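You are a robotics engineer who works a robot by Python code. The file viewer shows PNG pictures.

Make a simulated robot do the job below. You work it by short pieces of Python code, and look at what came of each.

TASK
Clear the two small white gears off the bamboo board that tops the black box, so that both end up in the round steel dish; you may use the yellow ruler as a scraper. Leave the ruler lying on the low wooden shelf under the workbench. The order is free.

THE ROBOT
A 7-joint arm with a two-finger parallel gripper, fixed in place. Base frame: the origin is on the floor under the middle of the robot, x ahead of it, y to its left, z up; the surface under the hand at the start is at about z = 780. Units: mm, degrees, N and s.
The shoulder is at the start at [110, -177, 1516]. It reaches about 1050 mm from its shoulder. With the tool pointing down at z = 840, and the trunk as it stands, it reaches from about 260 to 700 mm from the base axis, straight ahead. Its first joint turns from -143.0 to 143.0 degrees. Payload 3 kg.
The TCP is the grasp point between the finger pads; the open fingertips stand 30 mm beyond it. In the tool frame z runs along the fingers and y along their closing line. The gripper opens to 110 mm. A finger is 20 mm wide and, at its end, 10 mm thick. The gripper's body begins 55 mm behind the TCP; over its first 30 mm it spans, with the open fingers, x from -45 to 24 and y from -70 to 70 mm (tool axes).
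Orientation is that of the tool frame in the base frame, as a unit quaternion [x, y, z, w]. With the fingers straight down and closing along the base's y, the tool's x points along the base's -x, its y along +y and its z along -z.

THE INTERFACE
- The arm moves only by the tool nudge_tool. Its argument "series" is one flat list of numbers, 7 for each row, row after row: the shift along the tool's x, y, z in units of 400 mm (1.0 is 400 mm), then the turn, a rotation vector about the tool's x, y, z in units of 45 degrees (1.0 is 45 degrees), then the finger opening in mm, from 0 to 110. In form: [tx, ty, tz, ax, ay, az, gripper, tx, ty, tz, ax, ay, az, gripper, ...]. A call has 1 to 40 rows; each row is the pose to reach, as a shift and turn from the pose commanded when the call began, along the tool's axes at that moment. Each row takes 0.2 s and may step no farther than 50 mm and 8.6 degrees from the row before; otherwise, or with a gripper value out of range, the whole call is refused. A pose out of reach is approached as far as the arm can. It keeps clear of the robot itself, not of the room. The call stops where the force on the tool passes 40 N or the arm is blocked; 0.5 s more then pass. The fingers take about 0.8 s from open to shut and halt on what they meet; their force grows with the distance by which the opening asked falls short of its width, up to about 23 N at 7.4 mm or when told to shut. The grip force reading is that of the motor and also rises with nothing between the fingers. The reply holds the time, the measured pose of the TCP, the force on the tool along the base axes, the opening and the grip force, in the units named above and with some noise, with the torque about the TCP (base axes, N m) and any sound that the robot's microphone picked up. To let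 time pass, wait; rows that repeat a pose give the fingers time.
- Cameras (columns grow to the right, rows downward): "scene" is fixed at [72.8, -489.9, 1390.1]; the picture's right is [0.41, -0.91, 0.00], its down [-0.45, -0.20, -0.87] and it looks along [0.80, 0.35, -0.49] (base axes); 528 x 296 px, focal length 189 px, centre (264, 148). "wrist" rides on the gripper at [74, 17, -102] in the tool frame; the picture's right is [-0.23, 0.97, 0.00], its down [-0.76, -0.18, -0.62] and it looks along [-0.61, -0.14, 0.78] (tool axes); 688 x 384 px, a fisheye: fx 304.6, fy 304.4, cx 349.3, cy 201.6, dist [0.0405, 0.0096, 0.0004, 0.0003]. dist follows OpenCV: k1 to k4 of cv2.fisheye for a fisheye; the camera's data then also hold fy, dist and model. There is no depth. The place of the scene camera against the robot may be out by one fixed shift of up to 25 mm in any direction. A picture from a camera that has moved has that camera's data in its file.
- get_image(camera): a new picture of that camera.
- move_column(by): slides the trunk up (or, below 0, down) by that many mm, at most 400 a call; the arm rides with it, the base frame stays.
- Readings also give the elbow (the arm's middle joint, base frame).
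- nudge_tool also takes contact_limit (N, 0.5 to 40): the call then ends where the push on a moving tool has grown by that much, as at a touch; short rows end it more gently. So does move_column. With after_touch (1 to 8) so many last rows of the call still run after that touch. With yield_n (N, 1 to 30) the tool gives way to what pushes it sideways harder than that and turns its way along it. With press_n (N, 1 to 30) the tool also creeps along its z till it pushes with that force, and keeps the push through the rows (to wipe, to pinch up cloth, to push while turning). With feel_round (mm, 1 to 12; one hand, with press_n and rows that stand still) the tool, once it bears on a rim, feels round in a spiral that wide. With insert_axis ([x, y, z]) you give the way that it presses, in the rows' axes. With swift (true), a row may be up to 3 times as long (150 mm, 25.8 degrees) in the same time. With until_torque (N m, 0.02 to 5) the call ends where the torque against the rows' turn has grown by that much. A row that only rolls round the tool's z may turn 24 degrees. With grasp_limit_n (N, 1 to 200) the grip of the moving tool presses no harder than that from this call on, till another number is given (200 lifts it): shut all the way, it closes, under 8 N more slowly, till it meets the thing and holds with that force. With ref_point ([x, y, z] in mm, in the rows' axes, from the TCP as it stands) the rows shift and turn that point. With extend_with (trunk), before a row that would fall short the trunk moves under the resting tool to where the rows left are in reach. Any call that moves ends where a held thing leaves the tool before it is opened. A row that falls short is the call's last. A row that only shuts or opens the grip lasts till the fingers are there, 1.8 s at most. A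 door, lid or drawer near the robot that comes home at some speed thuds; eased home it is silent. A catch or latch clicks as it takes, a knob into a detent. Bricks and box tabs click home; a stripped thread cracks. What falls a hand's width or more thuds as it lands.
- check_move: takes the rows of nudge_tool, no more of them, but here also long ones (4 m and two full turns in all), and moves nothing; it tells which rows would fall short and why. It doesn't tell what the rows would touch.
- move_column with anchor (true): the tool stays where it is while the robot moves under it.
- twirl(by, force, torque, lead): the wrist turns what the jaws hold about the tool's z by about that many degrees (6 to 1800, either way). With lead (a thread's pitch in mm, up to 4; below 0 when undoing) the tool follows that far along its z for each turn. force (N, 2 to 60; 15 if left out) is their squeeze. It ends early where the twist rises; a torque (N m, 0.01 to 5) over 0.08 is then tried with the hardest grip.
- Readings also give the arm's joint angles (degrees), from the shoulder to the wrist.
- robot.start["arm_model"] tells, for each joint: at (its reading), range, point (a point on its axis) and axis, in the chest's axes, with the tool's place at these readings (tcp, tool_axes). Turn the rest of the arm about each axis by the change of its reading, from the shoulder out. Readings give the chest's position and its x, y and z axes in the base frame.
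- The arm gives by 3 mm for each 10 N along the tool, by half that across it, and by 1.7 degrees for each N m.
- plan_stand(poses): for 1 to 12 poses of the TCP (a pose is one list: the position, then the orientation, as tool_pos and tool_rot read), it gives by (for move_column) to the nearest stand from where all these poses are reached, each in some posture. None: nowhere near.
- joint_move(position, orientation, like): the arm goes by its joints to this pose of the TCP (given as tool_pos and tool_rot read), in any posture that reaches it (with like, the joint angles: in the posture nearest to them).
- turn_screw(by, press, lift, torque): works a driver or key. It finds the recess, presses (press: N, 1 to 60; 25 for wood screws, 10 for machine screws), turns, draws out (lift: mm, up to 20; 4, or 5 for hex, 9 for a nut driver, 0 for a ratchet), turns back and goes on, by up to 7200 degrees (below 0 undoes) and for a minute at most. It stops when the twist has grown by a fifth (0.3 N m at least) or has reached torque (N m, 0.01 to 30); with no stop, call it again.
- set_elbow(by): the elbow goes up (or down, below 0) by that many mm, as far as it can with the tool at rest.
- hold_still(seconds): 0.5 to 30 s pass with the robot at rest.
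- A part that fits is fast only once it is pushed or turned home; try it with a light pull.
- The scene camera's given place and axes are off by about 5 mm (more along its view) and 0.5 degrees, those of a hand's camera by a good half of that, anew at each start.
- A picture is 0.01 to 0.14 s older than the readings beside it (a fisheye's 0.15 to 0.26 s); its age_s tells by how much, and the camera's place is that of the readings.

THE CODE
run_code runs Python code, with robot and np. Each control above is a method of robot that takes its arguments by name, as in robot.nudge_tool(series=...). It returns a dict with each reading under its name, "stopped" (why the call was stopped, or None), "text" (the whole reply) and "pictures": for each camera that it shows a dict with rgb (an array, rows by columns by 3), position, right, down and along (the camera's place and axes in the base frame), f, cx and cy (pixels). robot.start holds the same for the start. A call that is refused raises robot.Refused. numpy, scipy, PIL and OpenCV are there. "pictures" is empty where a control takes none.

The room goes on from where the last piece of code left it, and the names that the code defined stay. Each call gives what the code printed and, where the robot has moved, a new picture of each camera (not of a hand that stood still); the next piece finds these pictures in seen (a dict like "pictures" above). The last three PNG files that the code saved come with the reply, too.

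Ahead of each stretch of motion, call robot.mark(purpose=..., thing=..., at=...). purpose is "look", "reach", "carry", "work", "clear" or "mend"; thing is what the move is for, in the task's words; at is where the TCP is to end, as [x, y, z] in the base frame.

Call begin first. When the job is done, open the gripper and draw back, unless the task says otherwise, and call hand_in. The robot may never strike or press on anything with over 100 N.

Request:
begin()

```text
The code runs in /workdir/runs/start0.
time_s: 0.0
tool_pos: [727.7, -228.3, 1127.8]
tool_rot: [-0.001, 1.0, 0.001, 0.0]
contact_force: [-0.1, 0.4, -0.8]
moment: [0.0, 0.02, -0.02]
opening: 110.1
gripper_force: 0.2
joint angles: [54.2, 36.7, -33.8, -2.5, 18.6, -29.4, 11.6]
elbow: [516.6, -267.0, 1419.7]
trunk travel left (down, up): [-823.0, 67.0]
chest position: [2.9, -3.2, 1430.7]
chest axes: [[1.0, -0.0002, -0.0022], [0.0002, 1.0, 0.0019], [0.0022, -0.0019, 1.0]]
at 0 s; pictures: scene, wrist
```

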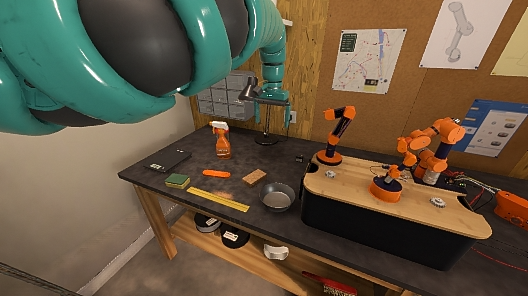

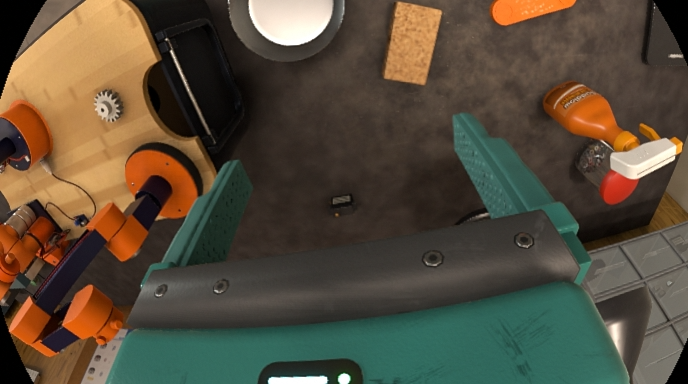

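```python
import cv2, json
from PIL import Image
s=robot.start
print(s.keys())
for k,v in s.items():
    if k!='pictures': print(k,v)
for c,p in s['pictures'].items():
    print(c,{k:(v if k!='rgb' else v.shape) for k,v in p.items()})
sc=s['pictures']['scene']['rgb']; wr=s['pictures']['wrist']['rgb']
Image.fromarray(sc).resize((528*3,296*3),Image.LANCZOS).save('sc.png')
Image.fromarray(wr).resize((688*2,384*2),Image.LANCZOS).save('wr.png')
Image.fromarray(sc[130:296,100:380]).resize((280*6,166*6),Image.LANCZOS).save('sc2.png')
```

```text
dict_keys(['stopped', 'text', 'time_s', 'tool_pos', 'tool_rot', 'contact_force', 'moment', 'opening', 'gripper_force', 'joint angles', 'elbow', 'trunk travel left (down, up)', 'chest position', 'chest axes', 'pictures', 'arm_model'])
stopped None
text time_s: 0.0
tool_pos: [727.7, -228.3, 1127.8]
tool_rot: [-0.001, 1.0, 0.001, 0.0]
contact_force: [-0.1, 0.4, -0.8]
moment: [0.0, 0.02, -0.02]
opening: 110.1
gripper_force: 0.2
joint angles: [54.2, 36.7, -33.8, -2.5, 18.6, -29.4, 11.6]
elbow: [516.6, -267.0, 1419.7]
trunk travel left (down, up): [-823.0, 67.0]
chest position: [2.9, -3.2, 1430.7]
chest axes: [[1.0, -0.0002, -0.0022], [0.0002, 1.0, 0.0019], [0.0022, -0.0019, 1.0]]
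time_s 0.0
tool_pos [727.7, -228.3, 1127.8]
tool_rot [-0.001, 1.0, 0.001, 0.0]
contact_force [-0.1, 0.4, -0.8]
moment [0.0, 0.02, -0.02]
opening 110.1
gripper_force 0.2
joint angles [54.2, 36.7, -33.8, -2.5, 18.6, -29.4, 11.6]
elbow [516.6, -267.0, 1419.7]
trunk travel left (down, up) [-823.0, 67.0]
chest position [2.9, -3.2, 1430.7]
chest axes [[1.0, -0.0002, -0.0022], [0.0002, 1.0, 0.0019], [0.0022, -0.0019, 1.0]]
arm_model {'at': [54.18, 36.73, -33.85, -2.47, 18.56, -29.37, 11.6], 'range': [[-141.0, 141.0], [-24.0, 37.0], [-36.0, 36.0], [-17.0, 37.0], [-164.0, 164.0], [-39.0, 39.0], [-172.0, 172.0]], 'point': [[106.7, -174.3, 85.7], [166.4, -256.8, -69.8], [261.2, -326.2, -28.3], [513.6, -265.3, -9.7], [577.4, -252.2, -11.7], [721.4, -223.0, -103.8], [721.6, -223.2, -163.8]], 'axis': [[0.0022, -0.0019, -1.0], [-2.4325, -1.7559, -0.0019], [0.4079, -0.563, -1.8753], [0.7992, -3.7026, 1.2854], [0.9792, 0.2008, -0.0305], [0.6028, -2.9388, 0.01], [0.0032, -0.0027, -1.0]], 'slides': [False, False, False, False, False, False, False], 'tcp': [722.0, -223.5, -298.8], 'tool_axes': [[-1.0, 0.0001, -0.0032], [0.0001, 1.0, -0.0027], [0.0032, -0.0027, -1.0]]}
scene {'position': array([  72.8, -489.9, 1390.1]), 'right': array([ 0.4051, -0.9143,  0.    ]), 'down': array([-0.4466, -0.1979, -0.8725]), 'along': array([ 0.7977,  0.3535, -0.4885]), 'f': 189.1, 'cx': 264.0, 'cy': 148.0, 'age_s': 0.052, 'rgb': (296, 528, 3)}
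wrist {'position': array([ 653.3, -211.6, 1232.3]), 'right': array([0.2272, 0.9739, 0.0014]), 'down': array([ 0.7617, -0.1786,  0.6229]), 'along': array([ 0.6068, -0.1404, -0.7823]), 'f': 304.6, 'cx': 349.3, 'cy': 201.6, 'fy': 304.4, 'dist': array([0.0405, 0.0096, 0.0004, 0.0003]), 'model': 'fisheye', 'age_s': 0.205, 'rgb': (384, 688, 3)}
at 0 s; pictures: sc.png, wr.png, sc2.png
```

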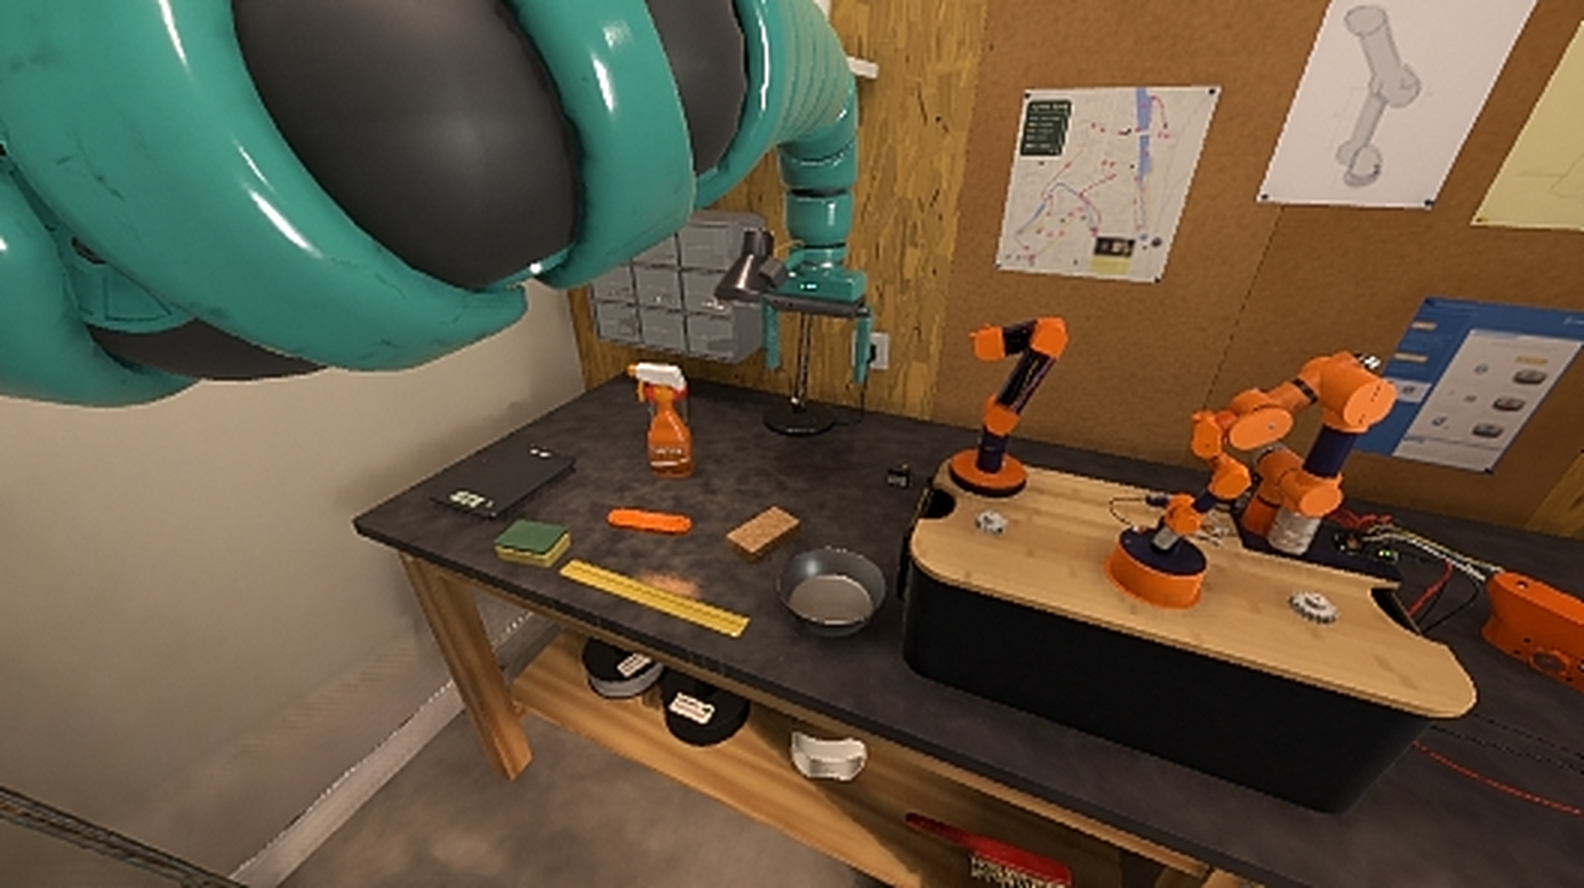

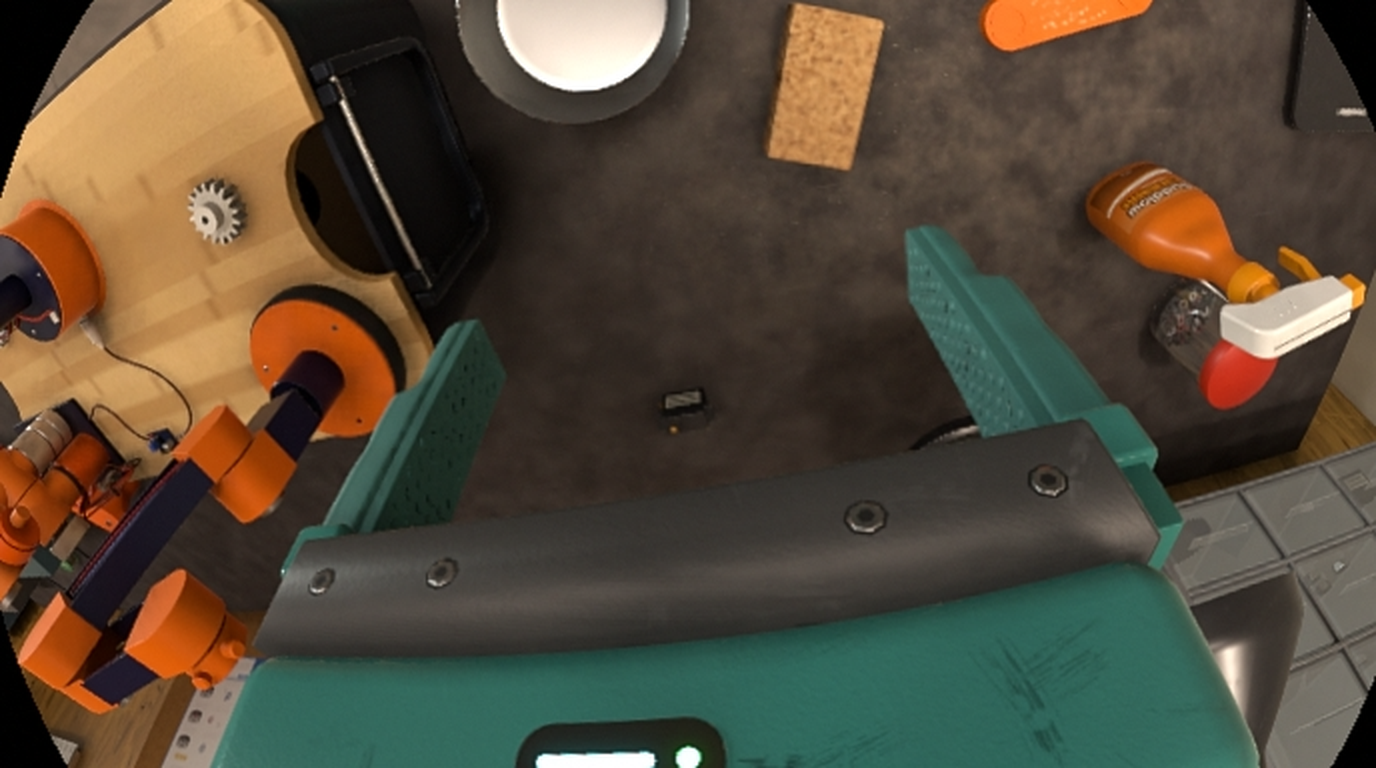

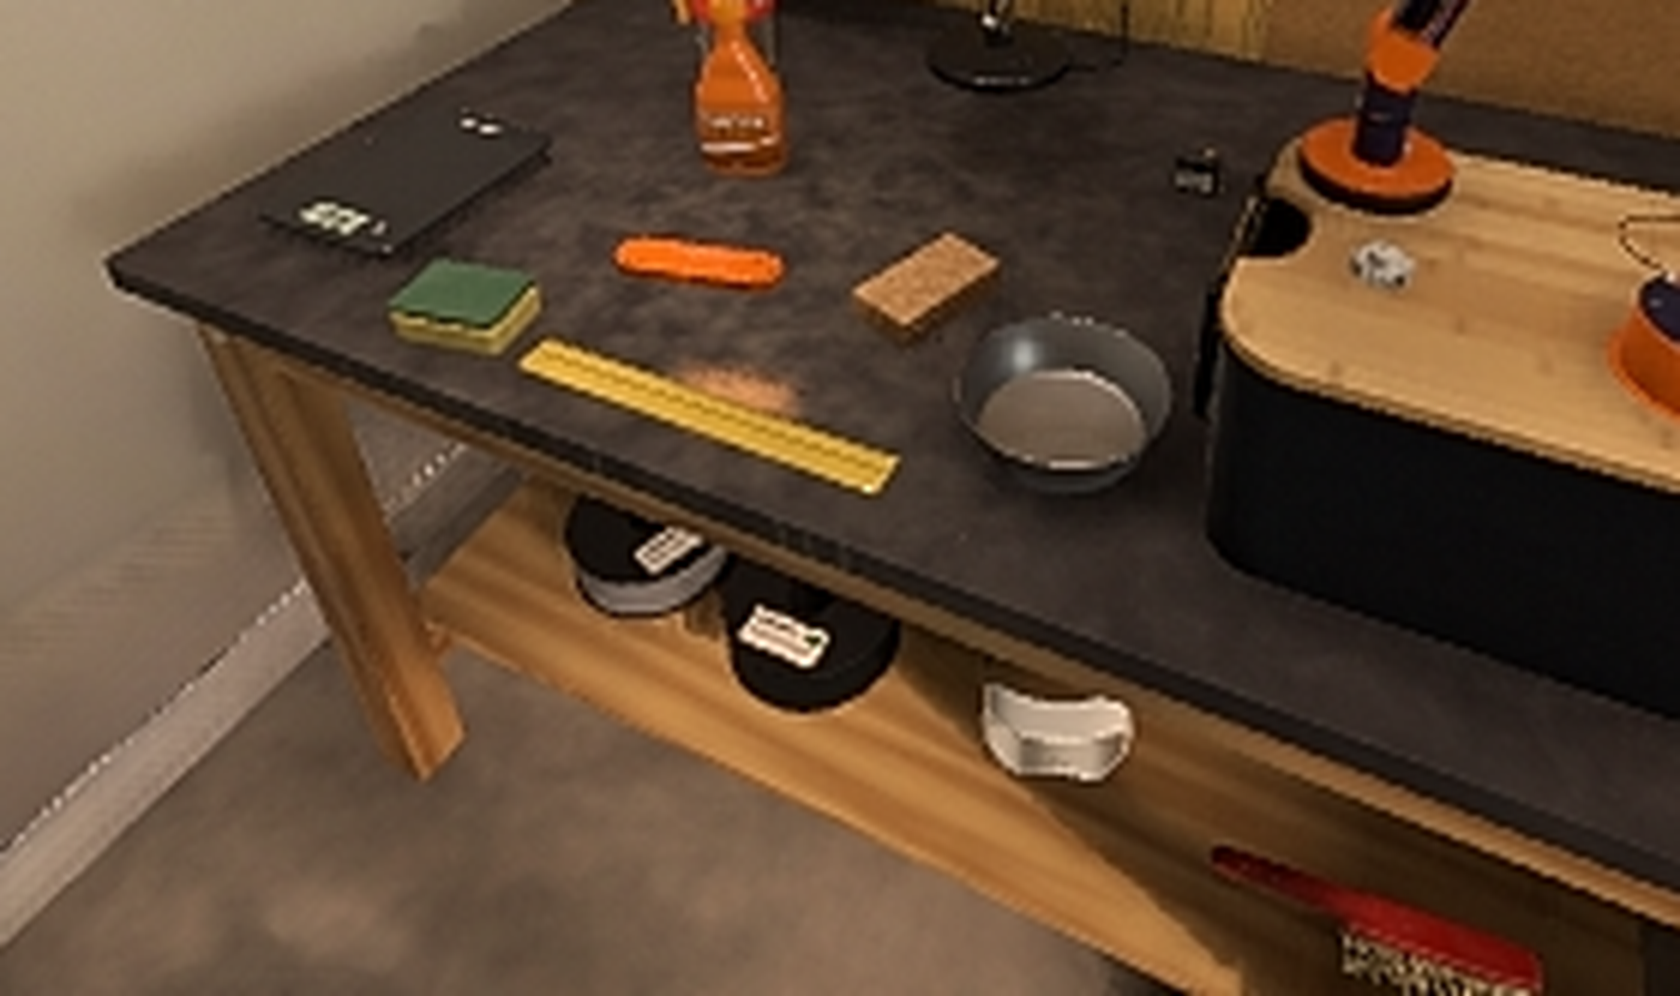

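```python
from scipy.spatial.transform import Rotation as R, Slerp
np.set_printoptions(precision=1,suppress=True,linewidth=150)
def ray(p,u,v):
    if p.get('model')=='fisheye':
        xd=(u-p['cx'])/p['f']; yd=(v-p['cy'])/p['fy']
        td=np.hypot(xd,yd); k=p['dist']; t=td
        for _ in range(20):
            t=t-(t*(1+k[0]*t**2+k[1]*t**4+k[2]*t**6+k[3]*t**8)-td)/(1+3*k[0]*t**2+5*k[1]*t**4+7*k[2]*t**6+9*k[3]*t**8)
        s_=np.sin(t)/max(td,1e-9); d=np.array([xd*s_,yd*s_,np.cos(t)])
    else:
        d=np.array([(u-p['cx'])/p['f'],(v-p['cy'])/p['f'],1.])
    w=d[0]*np.array(p['right'])+d[1]*np.array(p['down'])+d[2]*np.array(p['along'])
    return np.array(p['position'],float),w/np.linalg.norm(w)
def onz(p,u,v,z):
    o,d=ray(p,u,v); return o+d*(z-o[2])/d[2]
def onx(p,u,v,x):
    o,d=ray(p,u,v); return o+d*(x-o[0])/d[0]
def proj(p,P):
    P=np.asarray(P,float); q=P-np.array(p['position'])
    x=q@np.array(p['right']); y=q@np.array(p['down']); z=q@np.array(p['along'])
    if p.get('model')=='fisheye':
        r=np.hypot(x,y); t=np.arctan2(r,z); k=p['dist']
        td=t*(1+k[0]*t**2+k[1]*t**4+k[2]*t**6+k[3]*t**8)
        return np.stack([p['cx']+p['f']*td*x/np.maximum(r,1e-9),p['cy']+p['fy']*td*y/np.maximum(r,1e-9)],-1)
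    return np.stack([p['cx']+p['f']*x/z,p['cy']+p['f']*y/z],-1)
def tri(*obs):
    A=np.zeros((3,3));b=np.zeros(3);rs=[]
    for p,u,v in obs:
        o,d=ray(p,u,v);M=np.eye(3)-np.outer(d,d);A+=M;b+=M@o;rs.append((o,M))
    X=np.linalg.solve(A,b)
    return X,[round(float(np.linalg.norm(M@(X-o))),1) for o,M in rs]
def avg(cam,n=6):
    ps=[]
    for i in range(n):
        r=robot.get_image(camera=cam); ps.append(r['pictures'][cam])
    p=dict(ps[-1]); p['rgb']=np.clip(np.mean([q['rgb'].astype(float) for q in ps],0)+.5,0,255).astype(np.uint8)
    return p
def crop(p,u0,v0,u1,v1,k,name,gamma=1.0,grid=10):
    im=p['rgb'][v0:v1,u0:u1].astype(float)/255
    im=(im**gamma*255).astype(np.uint8)
    im=cv2.resize(im,None,fx=k,fy=k,interpolation=cv2.INTER_CUBIC)
    if grid:
        for u in range((u0//grid+1)*grid,u1,grid):
            x=int((u-u0+.5)*k); cv2.line(im,(x,0),(x,8),(0,255,255),1); cv2.putText(im,str(u),(x-12,20),0,.38,(0,255,255),1)
            for v in range((v0//grid+1)*grid,v1,grid):
                cv2.circle(im,(x,int((v-v0+.5)*k)),1,(0,255,255),-1)
        for v in range((v0//grid+1)*grid,v1,grid):
            y=int((v-v0+.5)*k); cv2.line(im,(0,y),(8,y),(0,255,255),1); cv2.putText(im,str(v),(10,y+4),0,.38,(0,255,255),1)
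    Image.fromarray(im).save(name)
def ortho(p,z,x0,x1,y0,y1,k,name=None,gamma=1.0,grid=50):
    # up = +x, left = +y
    xs=np.arange(x1,x0,-1/k); ys=np.arange(y1,y0,-1/k)
    X,Y=np.meshgrid(xs,ys,indexing='ij'); P=np.stack([X,Y,np.full_like(X,z)],-1)
    uv=proj(p,P).astype(np.float32)
    im=cv2.remap(p['rgb'],uv[...,0],uv[...,1],cv2.INTER_CUBIC)
    im=((im/255.)**gamma*255).astype(np.uint8)
    if grid:
        for x in range(int(np.ceil(x0/grid))*grid,int(x1),grid):
            r=int((x1-x)*k); cv2.putText(im,str(x),(2,r+4),0,.4,(0,255,255),1)
            for y in range(int(np.ceil(y0/grid))*grid,int(y1),grid):
                c=int((y1-y)*k); cv2.drawMarker(im,(c,r),(0,255,255),cv2.MARKER_CROSS,6,1)
        for y in range(int(np.ceil(y0/grid))*grid,int(y1),grid):
            c=int((y1-y)*k); cv2.putText(im,str(y),(c-16,12),0,.4,(0,255,255),1)
    if name: Image.fromarray(im).save(name)
    return im
S0=avg('scene',8); W0=avg('wrist',4)
print(robot.get_image(camera='scene')['text'])
crop(S0,290,90,510,280,7,'a.png',0.8)
crop(W0,0,0,260,260,5,'b.png',0.8,20)
crop(S0,110,160,400,296,6,'c.png',0.7)
```

```text
taken
at 0 s; pictures: a.png, b.png, c.png
```

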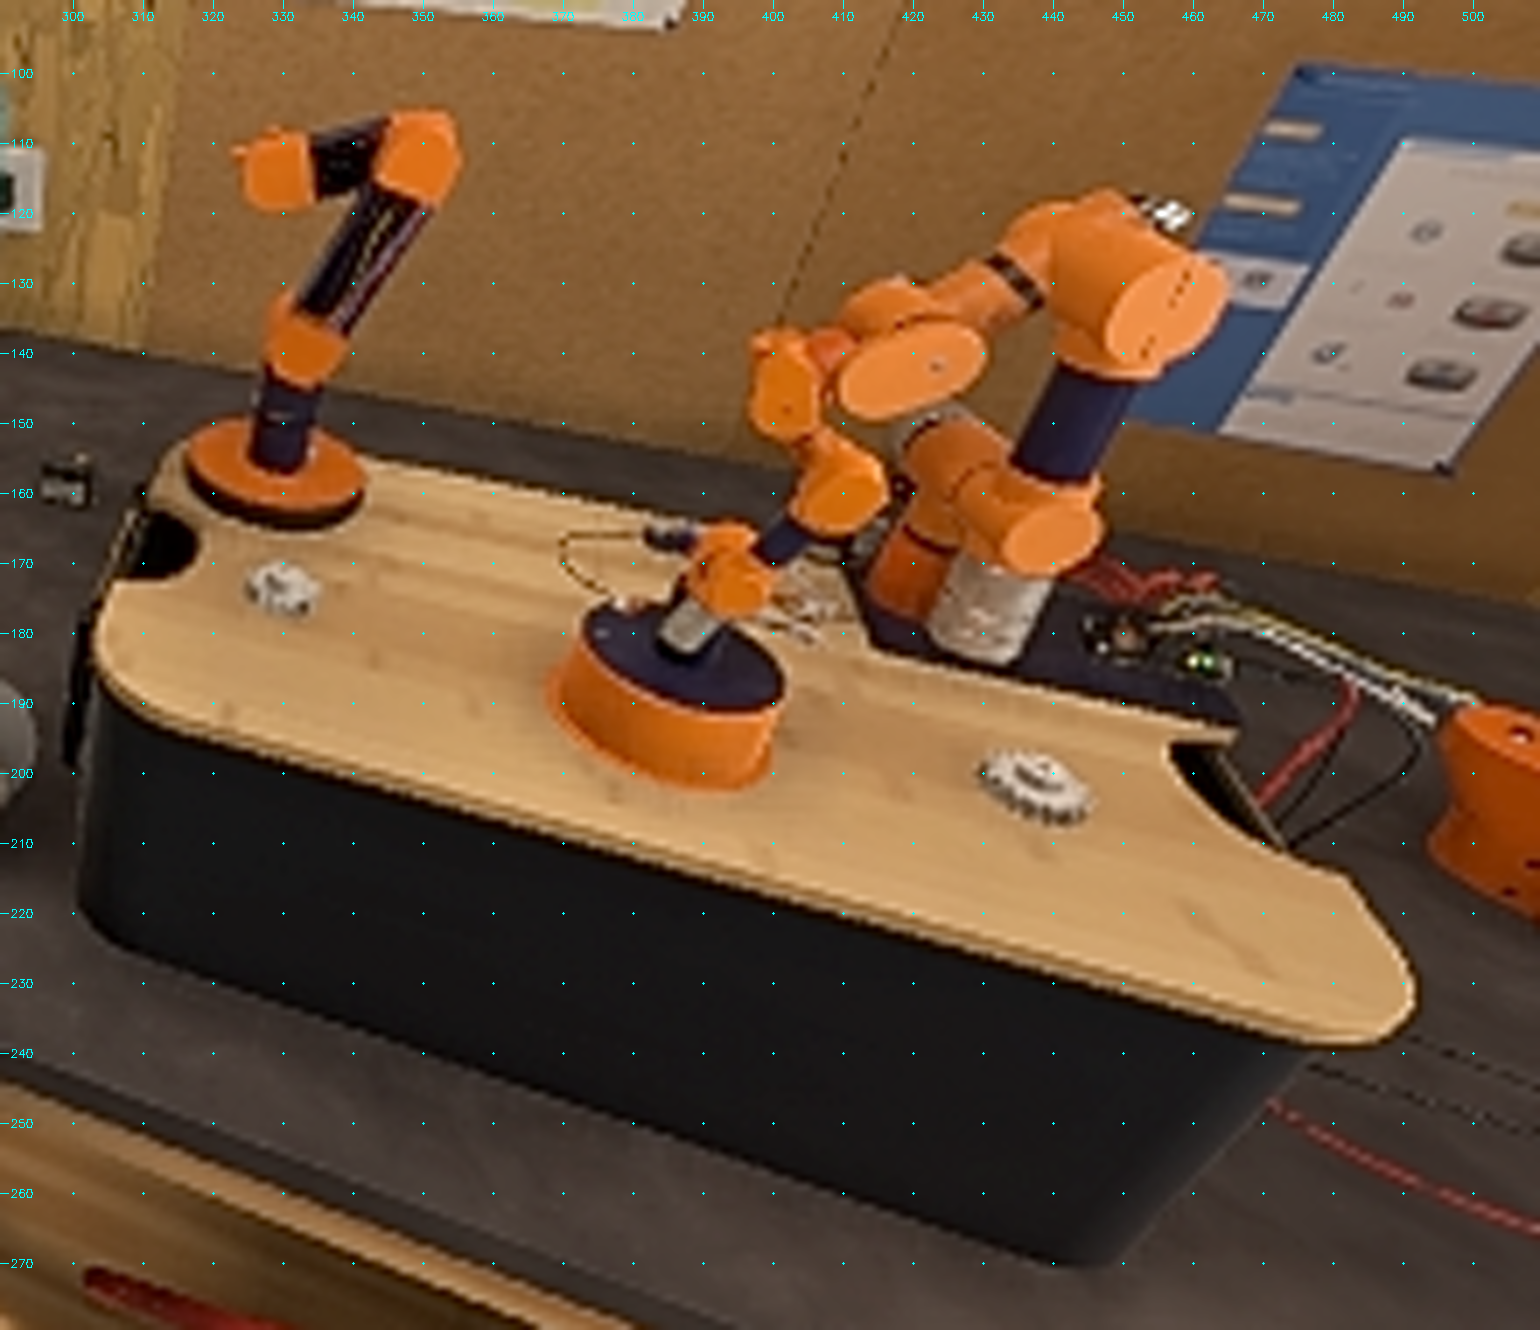

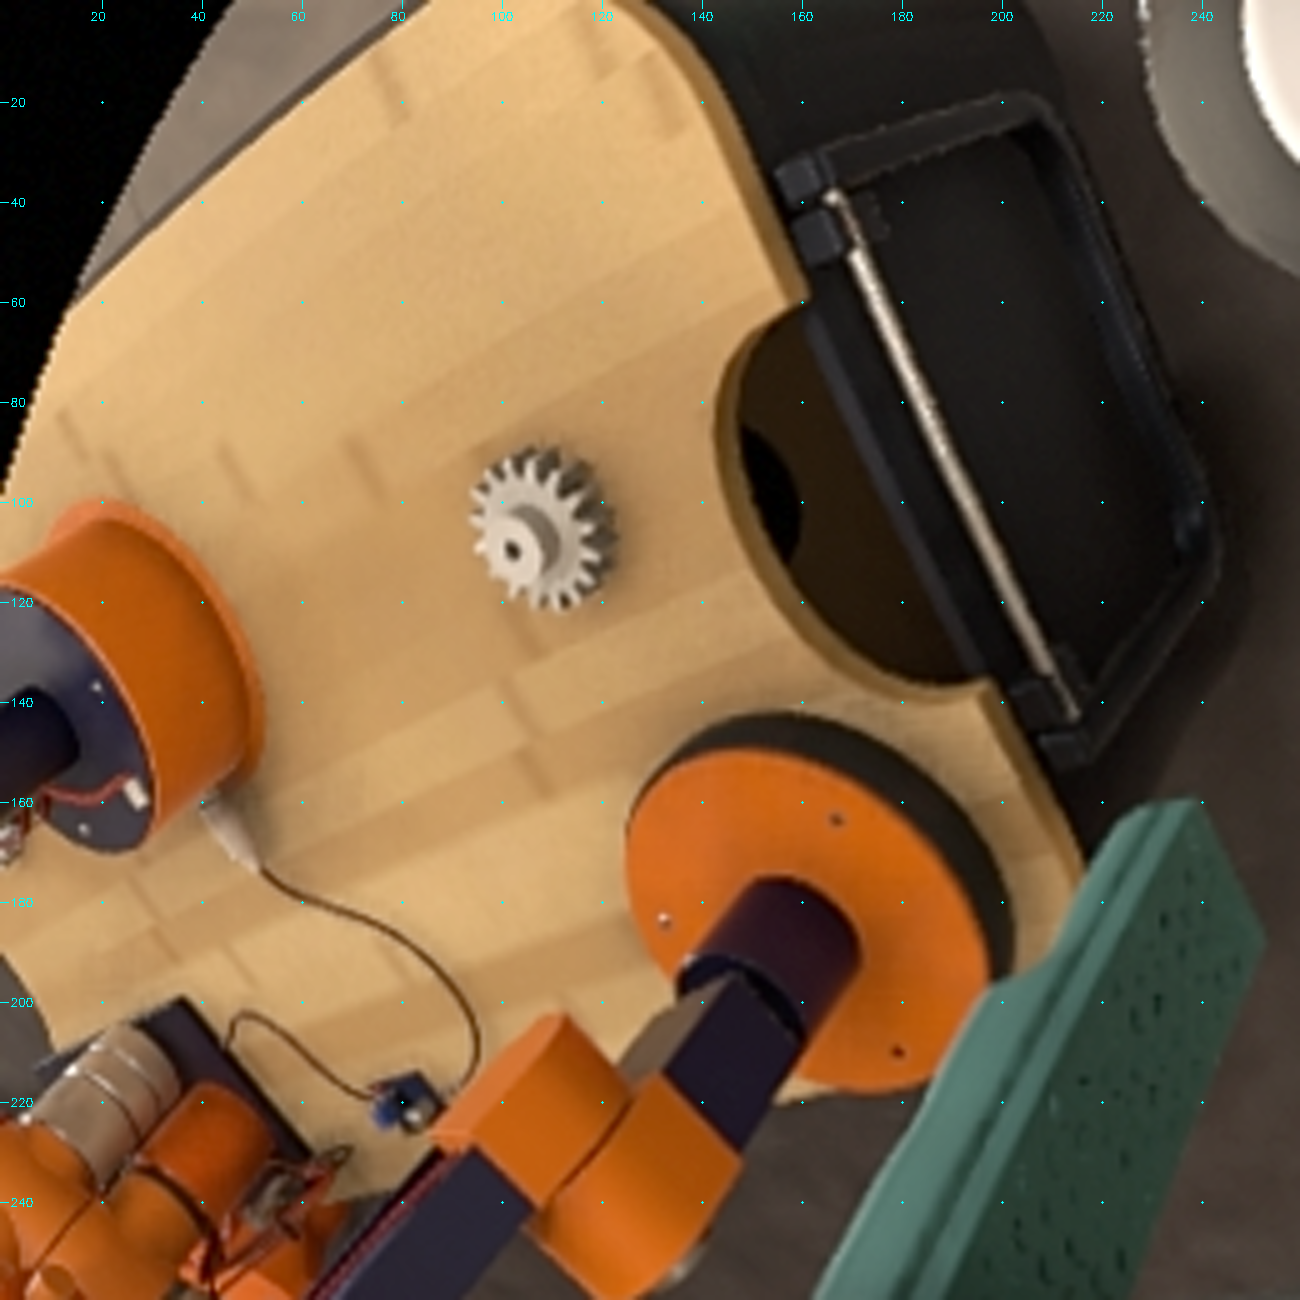

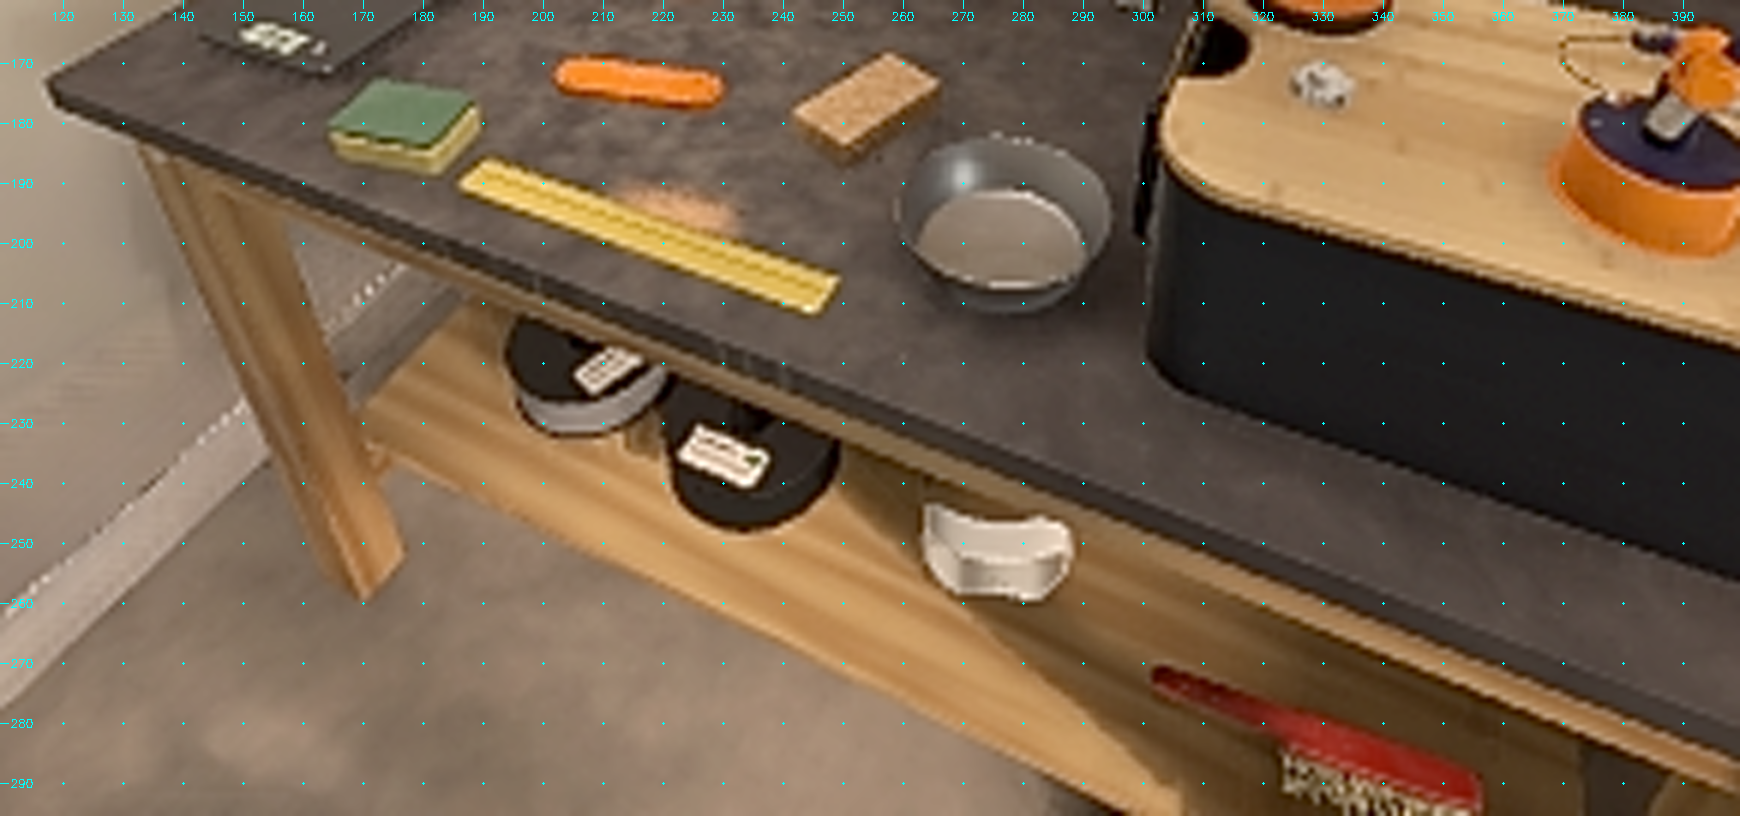

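```python
print('gear1',tri((S0,330,171.5),(W0,102,109.7)))
print('gear1 mid',tri((S0,329.8,173.3),(W0,106.3,106.3)))
print('notch near corner',tri((S0,306,172.5),(W0,157,58.5)))
print('notch far corner',tri((S0,310.5,161.5),(W0,194.5,139)))
# cork corners (top)
print('cork',tri((S0,250,184),(W0,395.5,2)),tri((S0,241.7,178),(W0,441.5,10)),tri((S0,258,168.3),(W0,425,84)),tri((S0,266,173.5),(W0,384,78)))
print('black thing',tri((S0,299,158),(W0,342,204)))
print('toy1 tip',tri((S0,323.5,111),(W0,101,340)),tri((S0,323.5,111),(W0,118,325)))
for n,uv in dict(r1=(186,190),r2=(190.5,185.7),r3=(249.5,206),r4=(245.3,211.7),corner=(117.5,173.5),edge=(300,240),edge2=(398,281.5),dishbot=(276.5,200.5)).items(): print(n,onz(S0,*uv,780))
print('fingers',proj(S0,[727.7,-228.3+60,1097.8]),proj(S0,[727.7,-228.3-60,1097.8]))
print('leg foot',onz(S0,170.5,259.5,0),onz(S0,177,251.5,0),onz(S0,164,255,0))
crop(S0,230,70,310,140,14,'a.png',0.8)
ortho(S0,780,400,1300,-1100,600,0.9,'b.png',0.7,100);
ortho(W0,780,400,1300,-1100,600,0.9,'c.png',0.7,100);
```

```text
gear1 (array([ 673.2, -481.4,  981.5]), [3.1, 3.1])
gear1 mid (array([ 672.9, -481.7,  973.5]), [3.5, 3.5])
notch near corner (array([ 653.5, -399.7,  966.1]), [3.6, 3.6])
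notch far corner (array([ 744. , -400.5,  962.2]), [0.8, 0.8])
cork (array([ 675.8, -154. ,  812.6]), [2.5, 2.5]) (array([695.6, -97.4, 815.4]), [1.6, 1.6]) (array([ 793.5, -136.2,  820.6]), [0.4, 0.4]) (array([ 775.1, -190.1,  816.4]), [0.5, 0.5])
black thing (array([ 980.4, -302. ,  816.5]), [2.6, 2.6])
toy1 tip (array([ 781.4, -416.9, 1168.6]), [0.9, 0.9]) (array([ 789.2, -414.8, 1159. ]), [6.1, 6.1])
r1 [548.  124.1 780. ]
r2 [580.5 126.6 780. ]
r3 [ 580.9 -197.1  780. ]
r4 [ 546.3 -195.7  780. ]
corner [499.2 552.  780. ]
edge [ 512.2 -434.3  780. ]
edge2 [ 497.9 -729.7  780. ]
dishbot [ 657.6 -291.1  780. ]
fingers [257.  123.5] [284.8 128.1]
leg foot [535.8 464.9   0. ] [600.7 468.2   0. ] [540.9 536.2   0. ]
at 0 s; pictures: a.png, b.png, c.png
```

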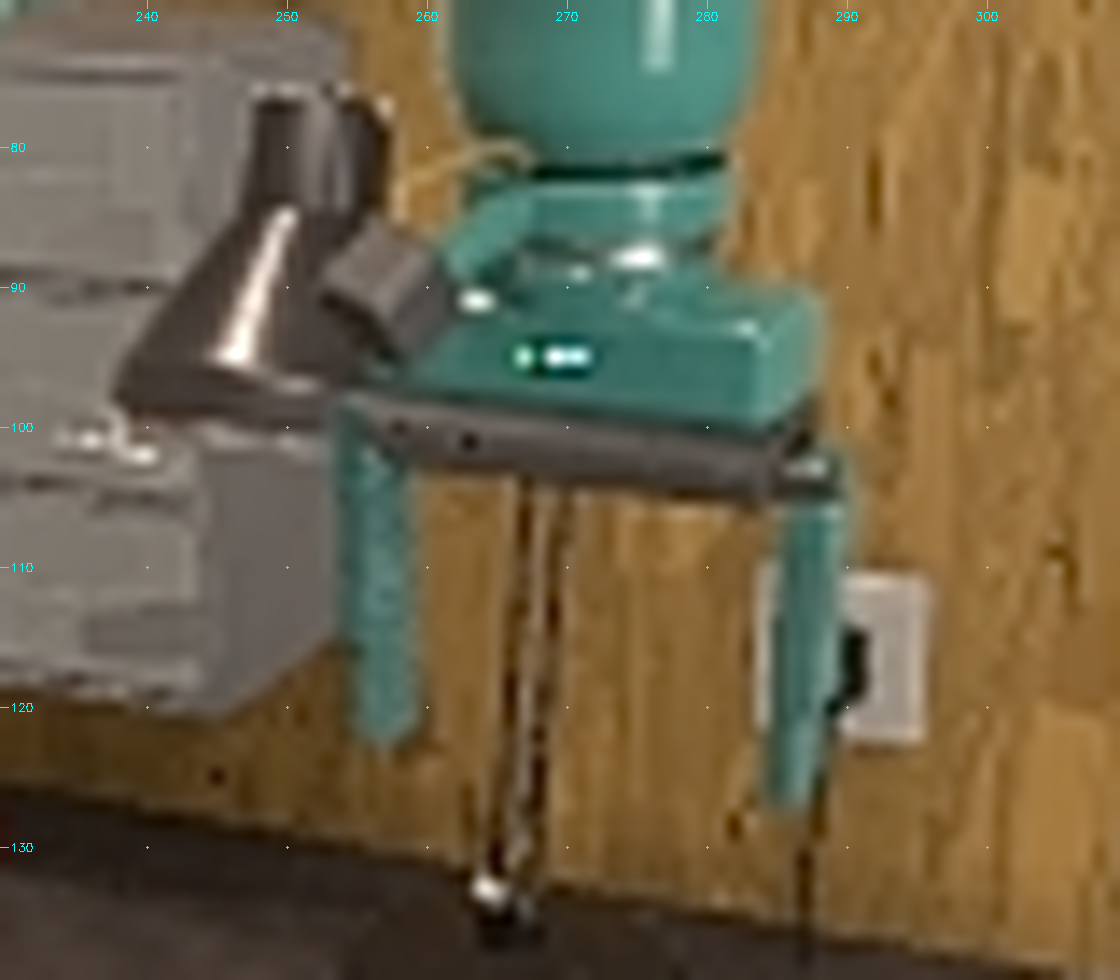

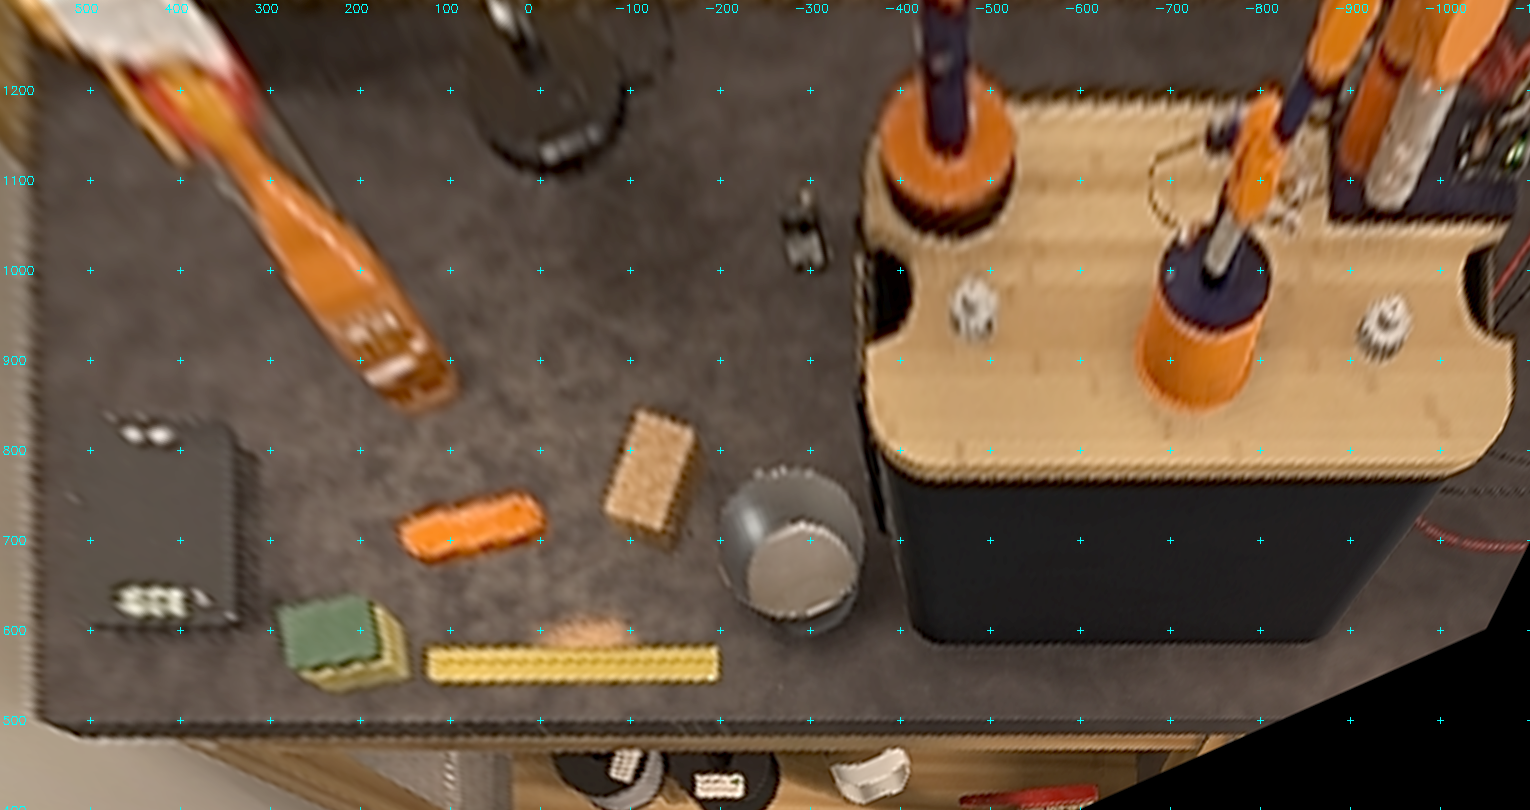

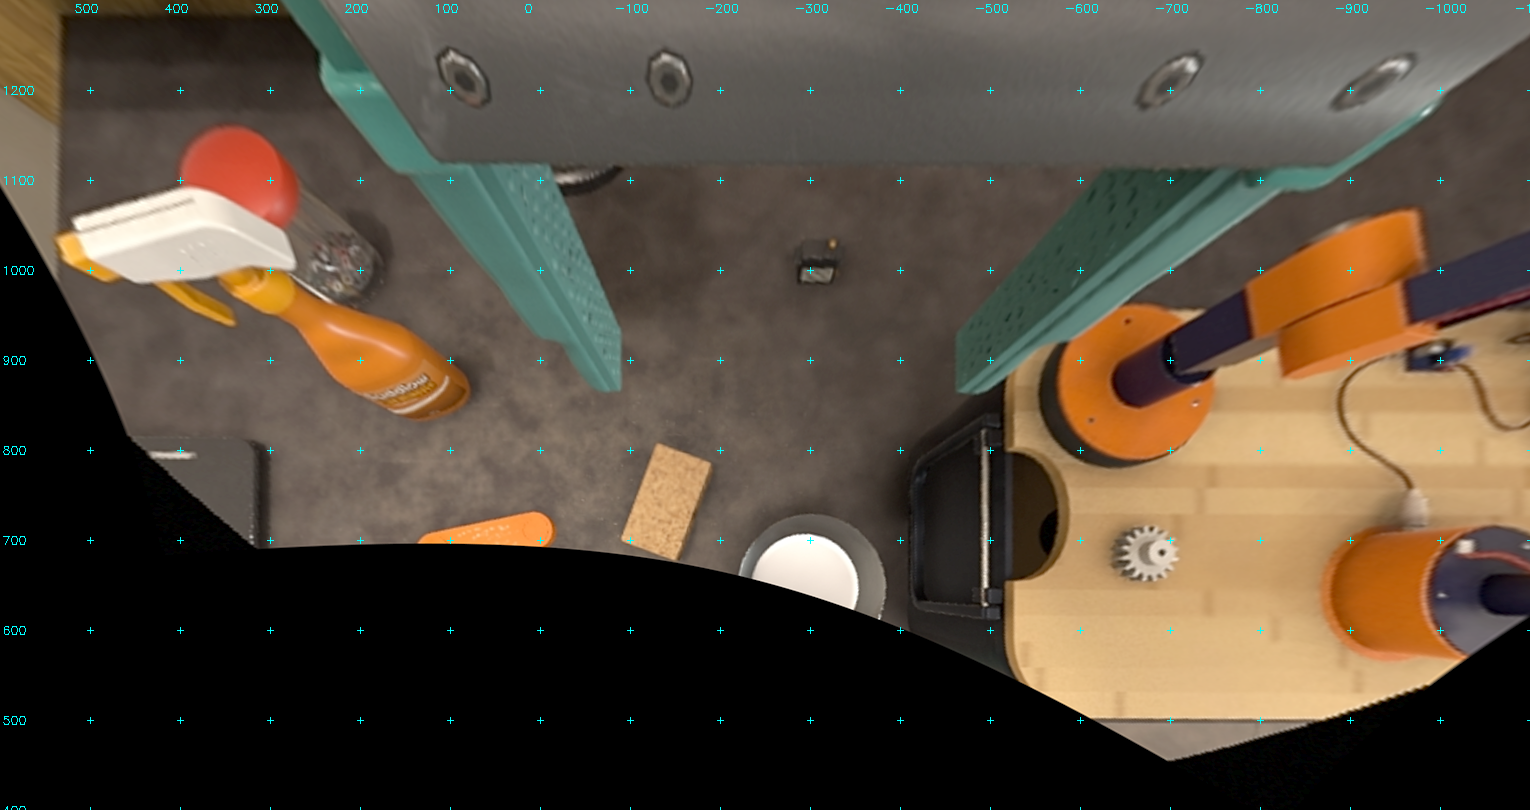

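```python
def ony(p,u,v,y):
    o,d=ray(p,u,v); return o+d*(y-o[1])/d[1]
print('shelf at leg',ony(S0,171,232,466),ony(S0,169.5,228,466),ony(S0,173,236,466))
for z in (150,200,250):
    print(z,[onz(S0,u,v,z) for u,v in ((174,235),(210,253),(250,276),(286,295))])
for z in (960,970): print('gear2',onz(S0,437.5,201.5,z))
print('toy1 elbow',tri((S0,349,112),(W0,33,325)))
print('toy1 wrist',tri((S0,329,114.5),(W0,92,313)))
print('toy1 shoulder',tri((S0,333,138),(W0,119,231)))
ortho(S0,200,400,1100,-700,600,1.1,'a.png',0.7,100);
ortho(S0,960,500,950,-950,-350,2,'b.png',0.7,50);
ortho(W0,960,500,950,-950,-350,2,'c.png',0.7,50);
def Rdown(yaw=0): return R.from_euler('z',yaw,degrees=True)*R.from_quat([0,1,0,0])
def pose(p,r): return [float(x) for x in p]+[float(x) for x in r.as_quat()]
for n,ps in dict(g1=[pose([673,-481,995],Rdown())],g2=[pose([668,-805,995],Rdown()),pose([600,-805,1100],Rdown())],dish=[pose([650,-298,825],Rdown())],
   rul=[pose([560,-40,812],Rdown(90))],rul2=[pose([560,-40,812],Rdown(-90))],sh=[pose([620,-40,230],Rdown(90))],sh2=[pose([620,-40,230],Rdown(-90))]).items():
    print(n,robot.plan_stand(poses=ps)['text'])
```

```text
shelf at leg [607.5 466.  219.3] [607.3 466.  262. ] [611. 466. 171.]
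150 [array([629.4, 482.2, 150. ]), array([626. , 153.4, 150. ]), array([ 607.7, -159.8,  150. ]), array([ 601.7, -390.7,  150. ])]
200 [array([607., 443., 200.]), array([603.7, 127.4, 200. ]), array([ 586.1, -173.1,  200. ]), array([ 580.4, -394.7,  200. ])]
250 [array([584.5, 403.8, 250. ]), array([581.4, 101.5, 250. ]), array([ 564.5, -186.4,  250. ]), array([ 559.1, -398.7,  250. ])]
gear2 [ 682.9 -806.5  960. ]
gear2 [ 668.7 -799.2  970. ]
toy1 elbow (array([ 767.8, -502.5, 1175.5]), [4.0, 4.0])
toy1 wrist (array([ 777.6, -437.6, 1154.3]), [4.0, 4.0])
toy1 shoulder (array([ 772.8, -466. , 1065.5]), [5.1, 5.1])
g1 by: -100.0
g2 by: None
dish by: -100.0
rul by: -100.0
rul2 by: -100.0
sh by: -700.0
sh2 by: -700.0
at 0 s; pictures: scene, wrist, a.png, b.png, c.png
```

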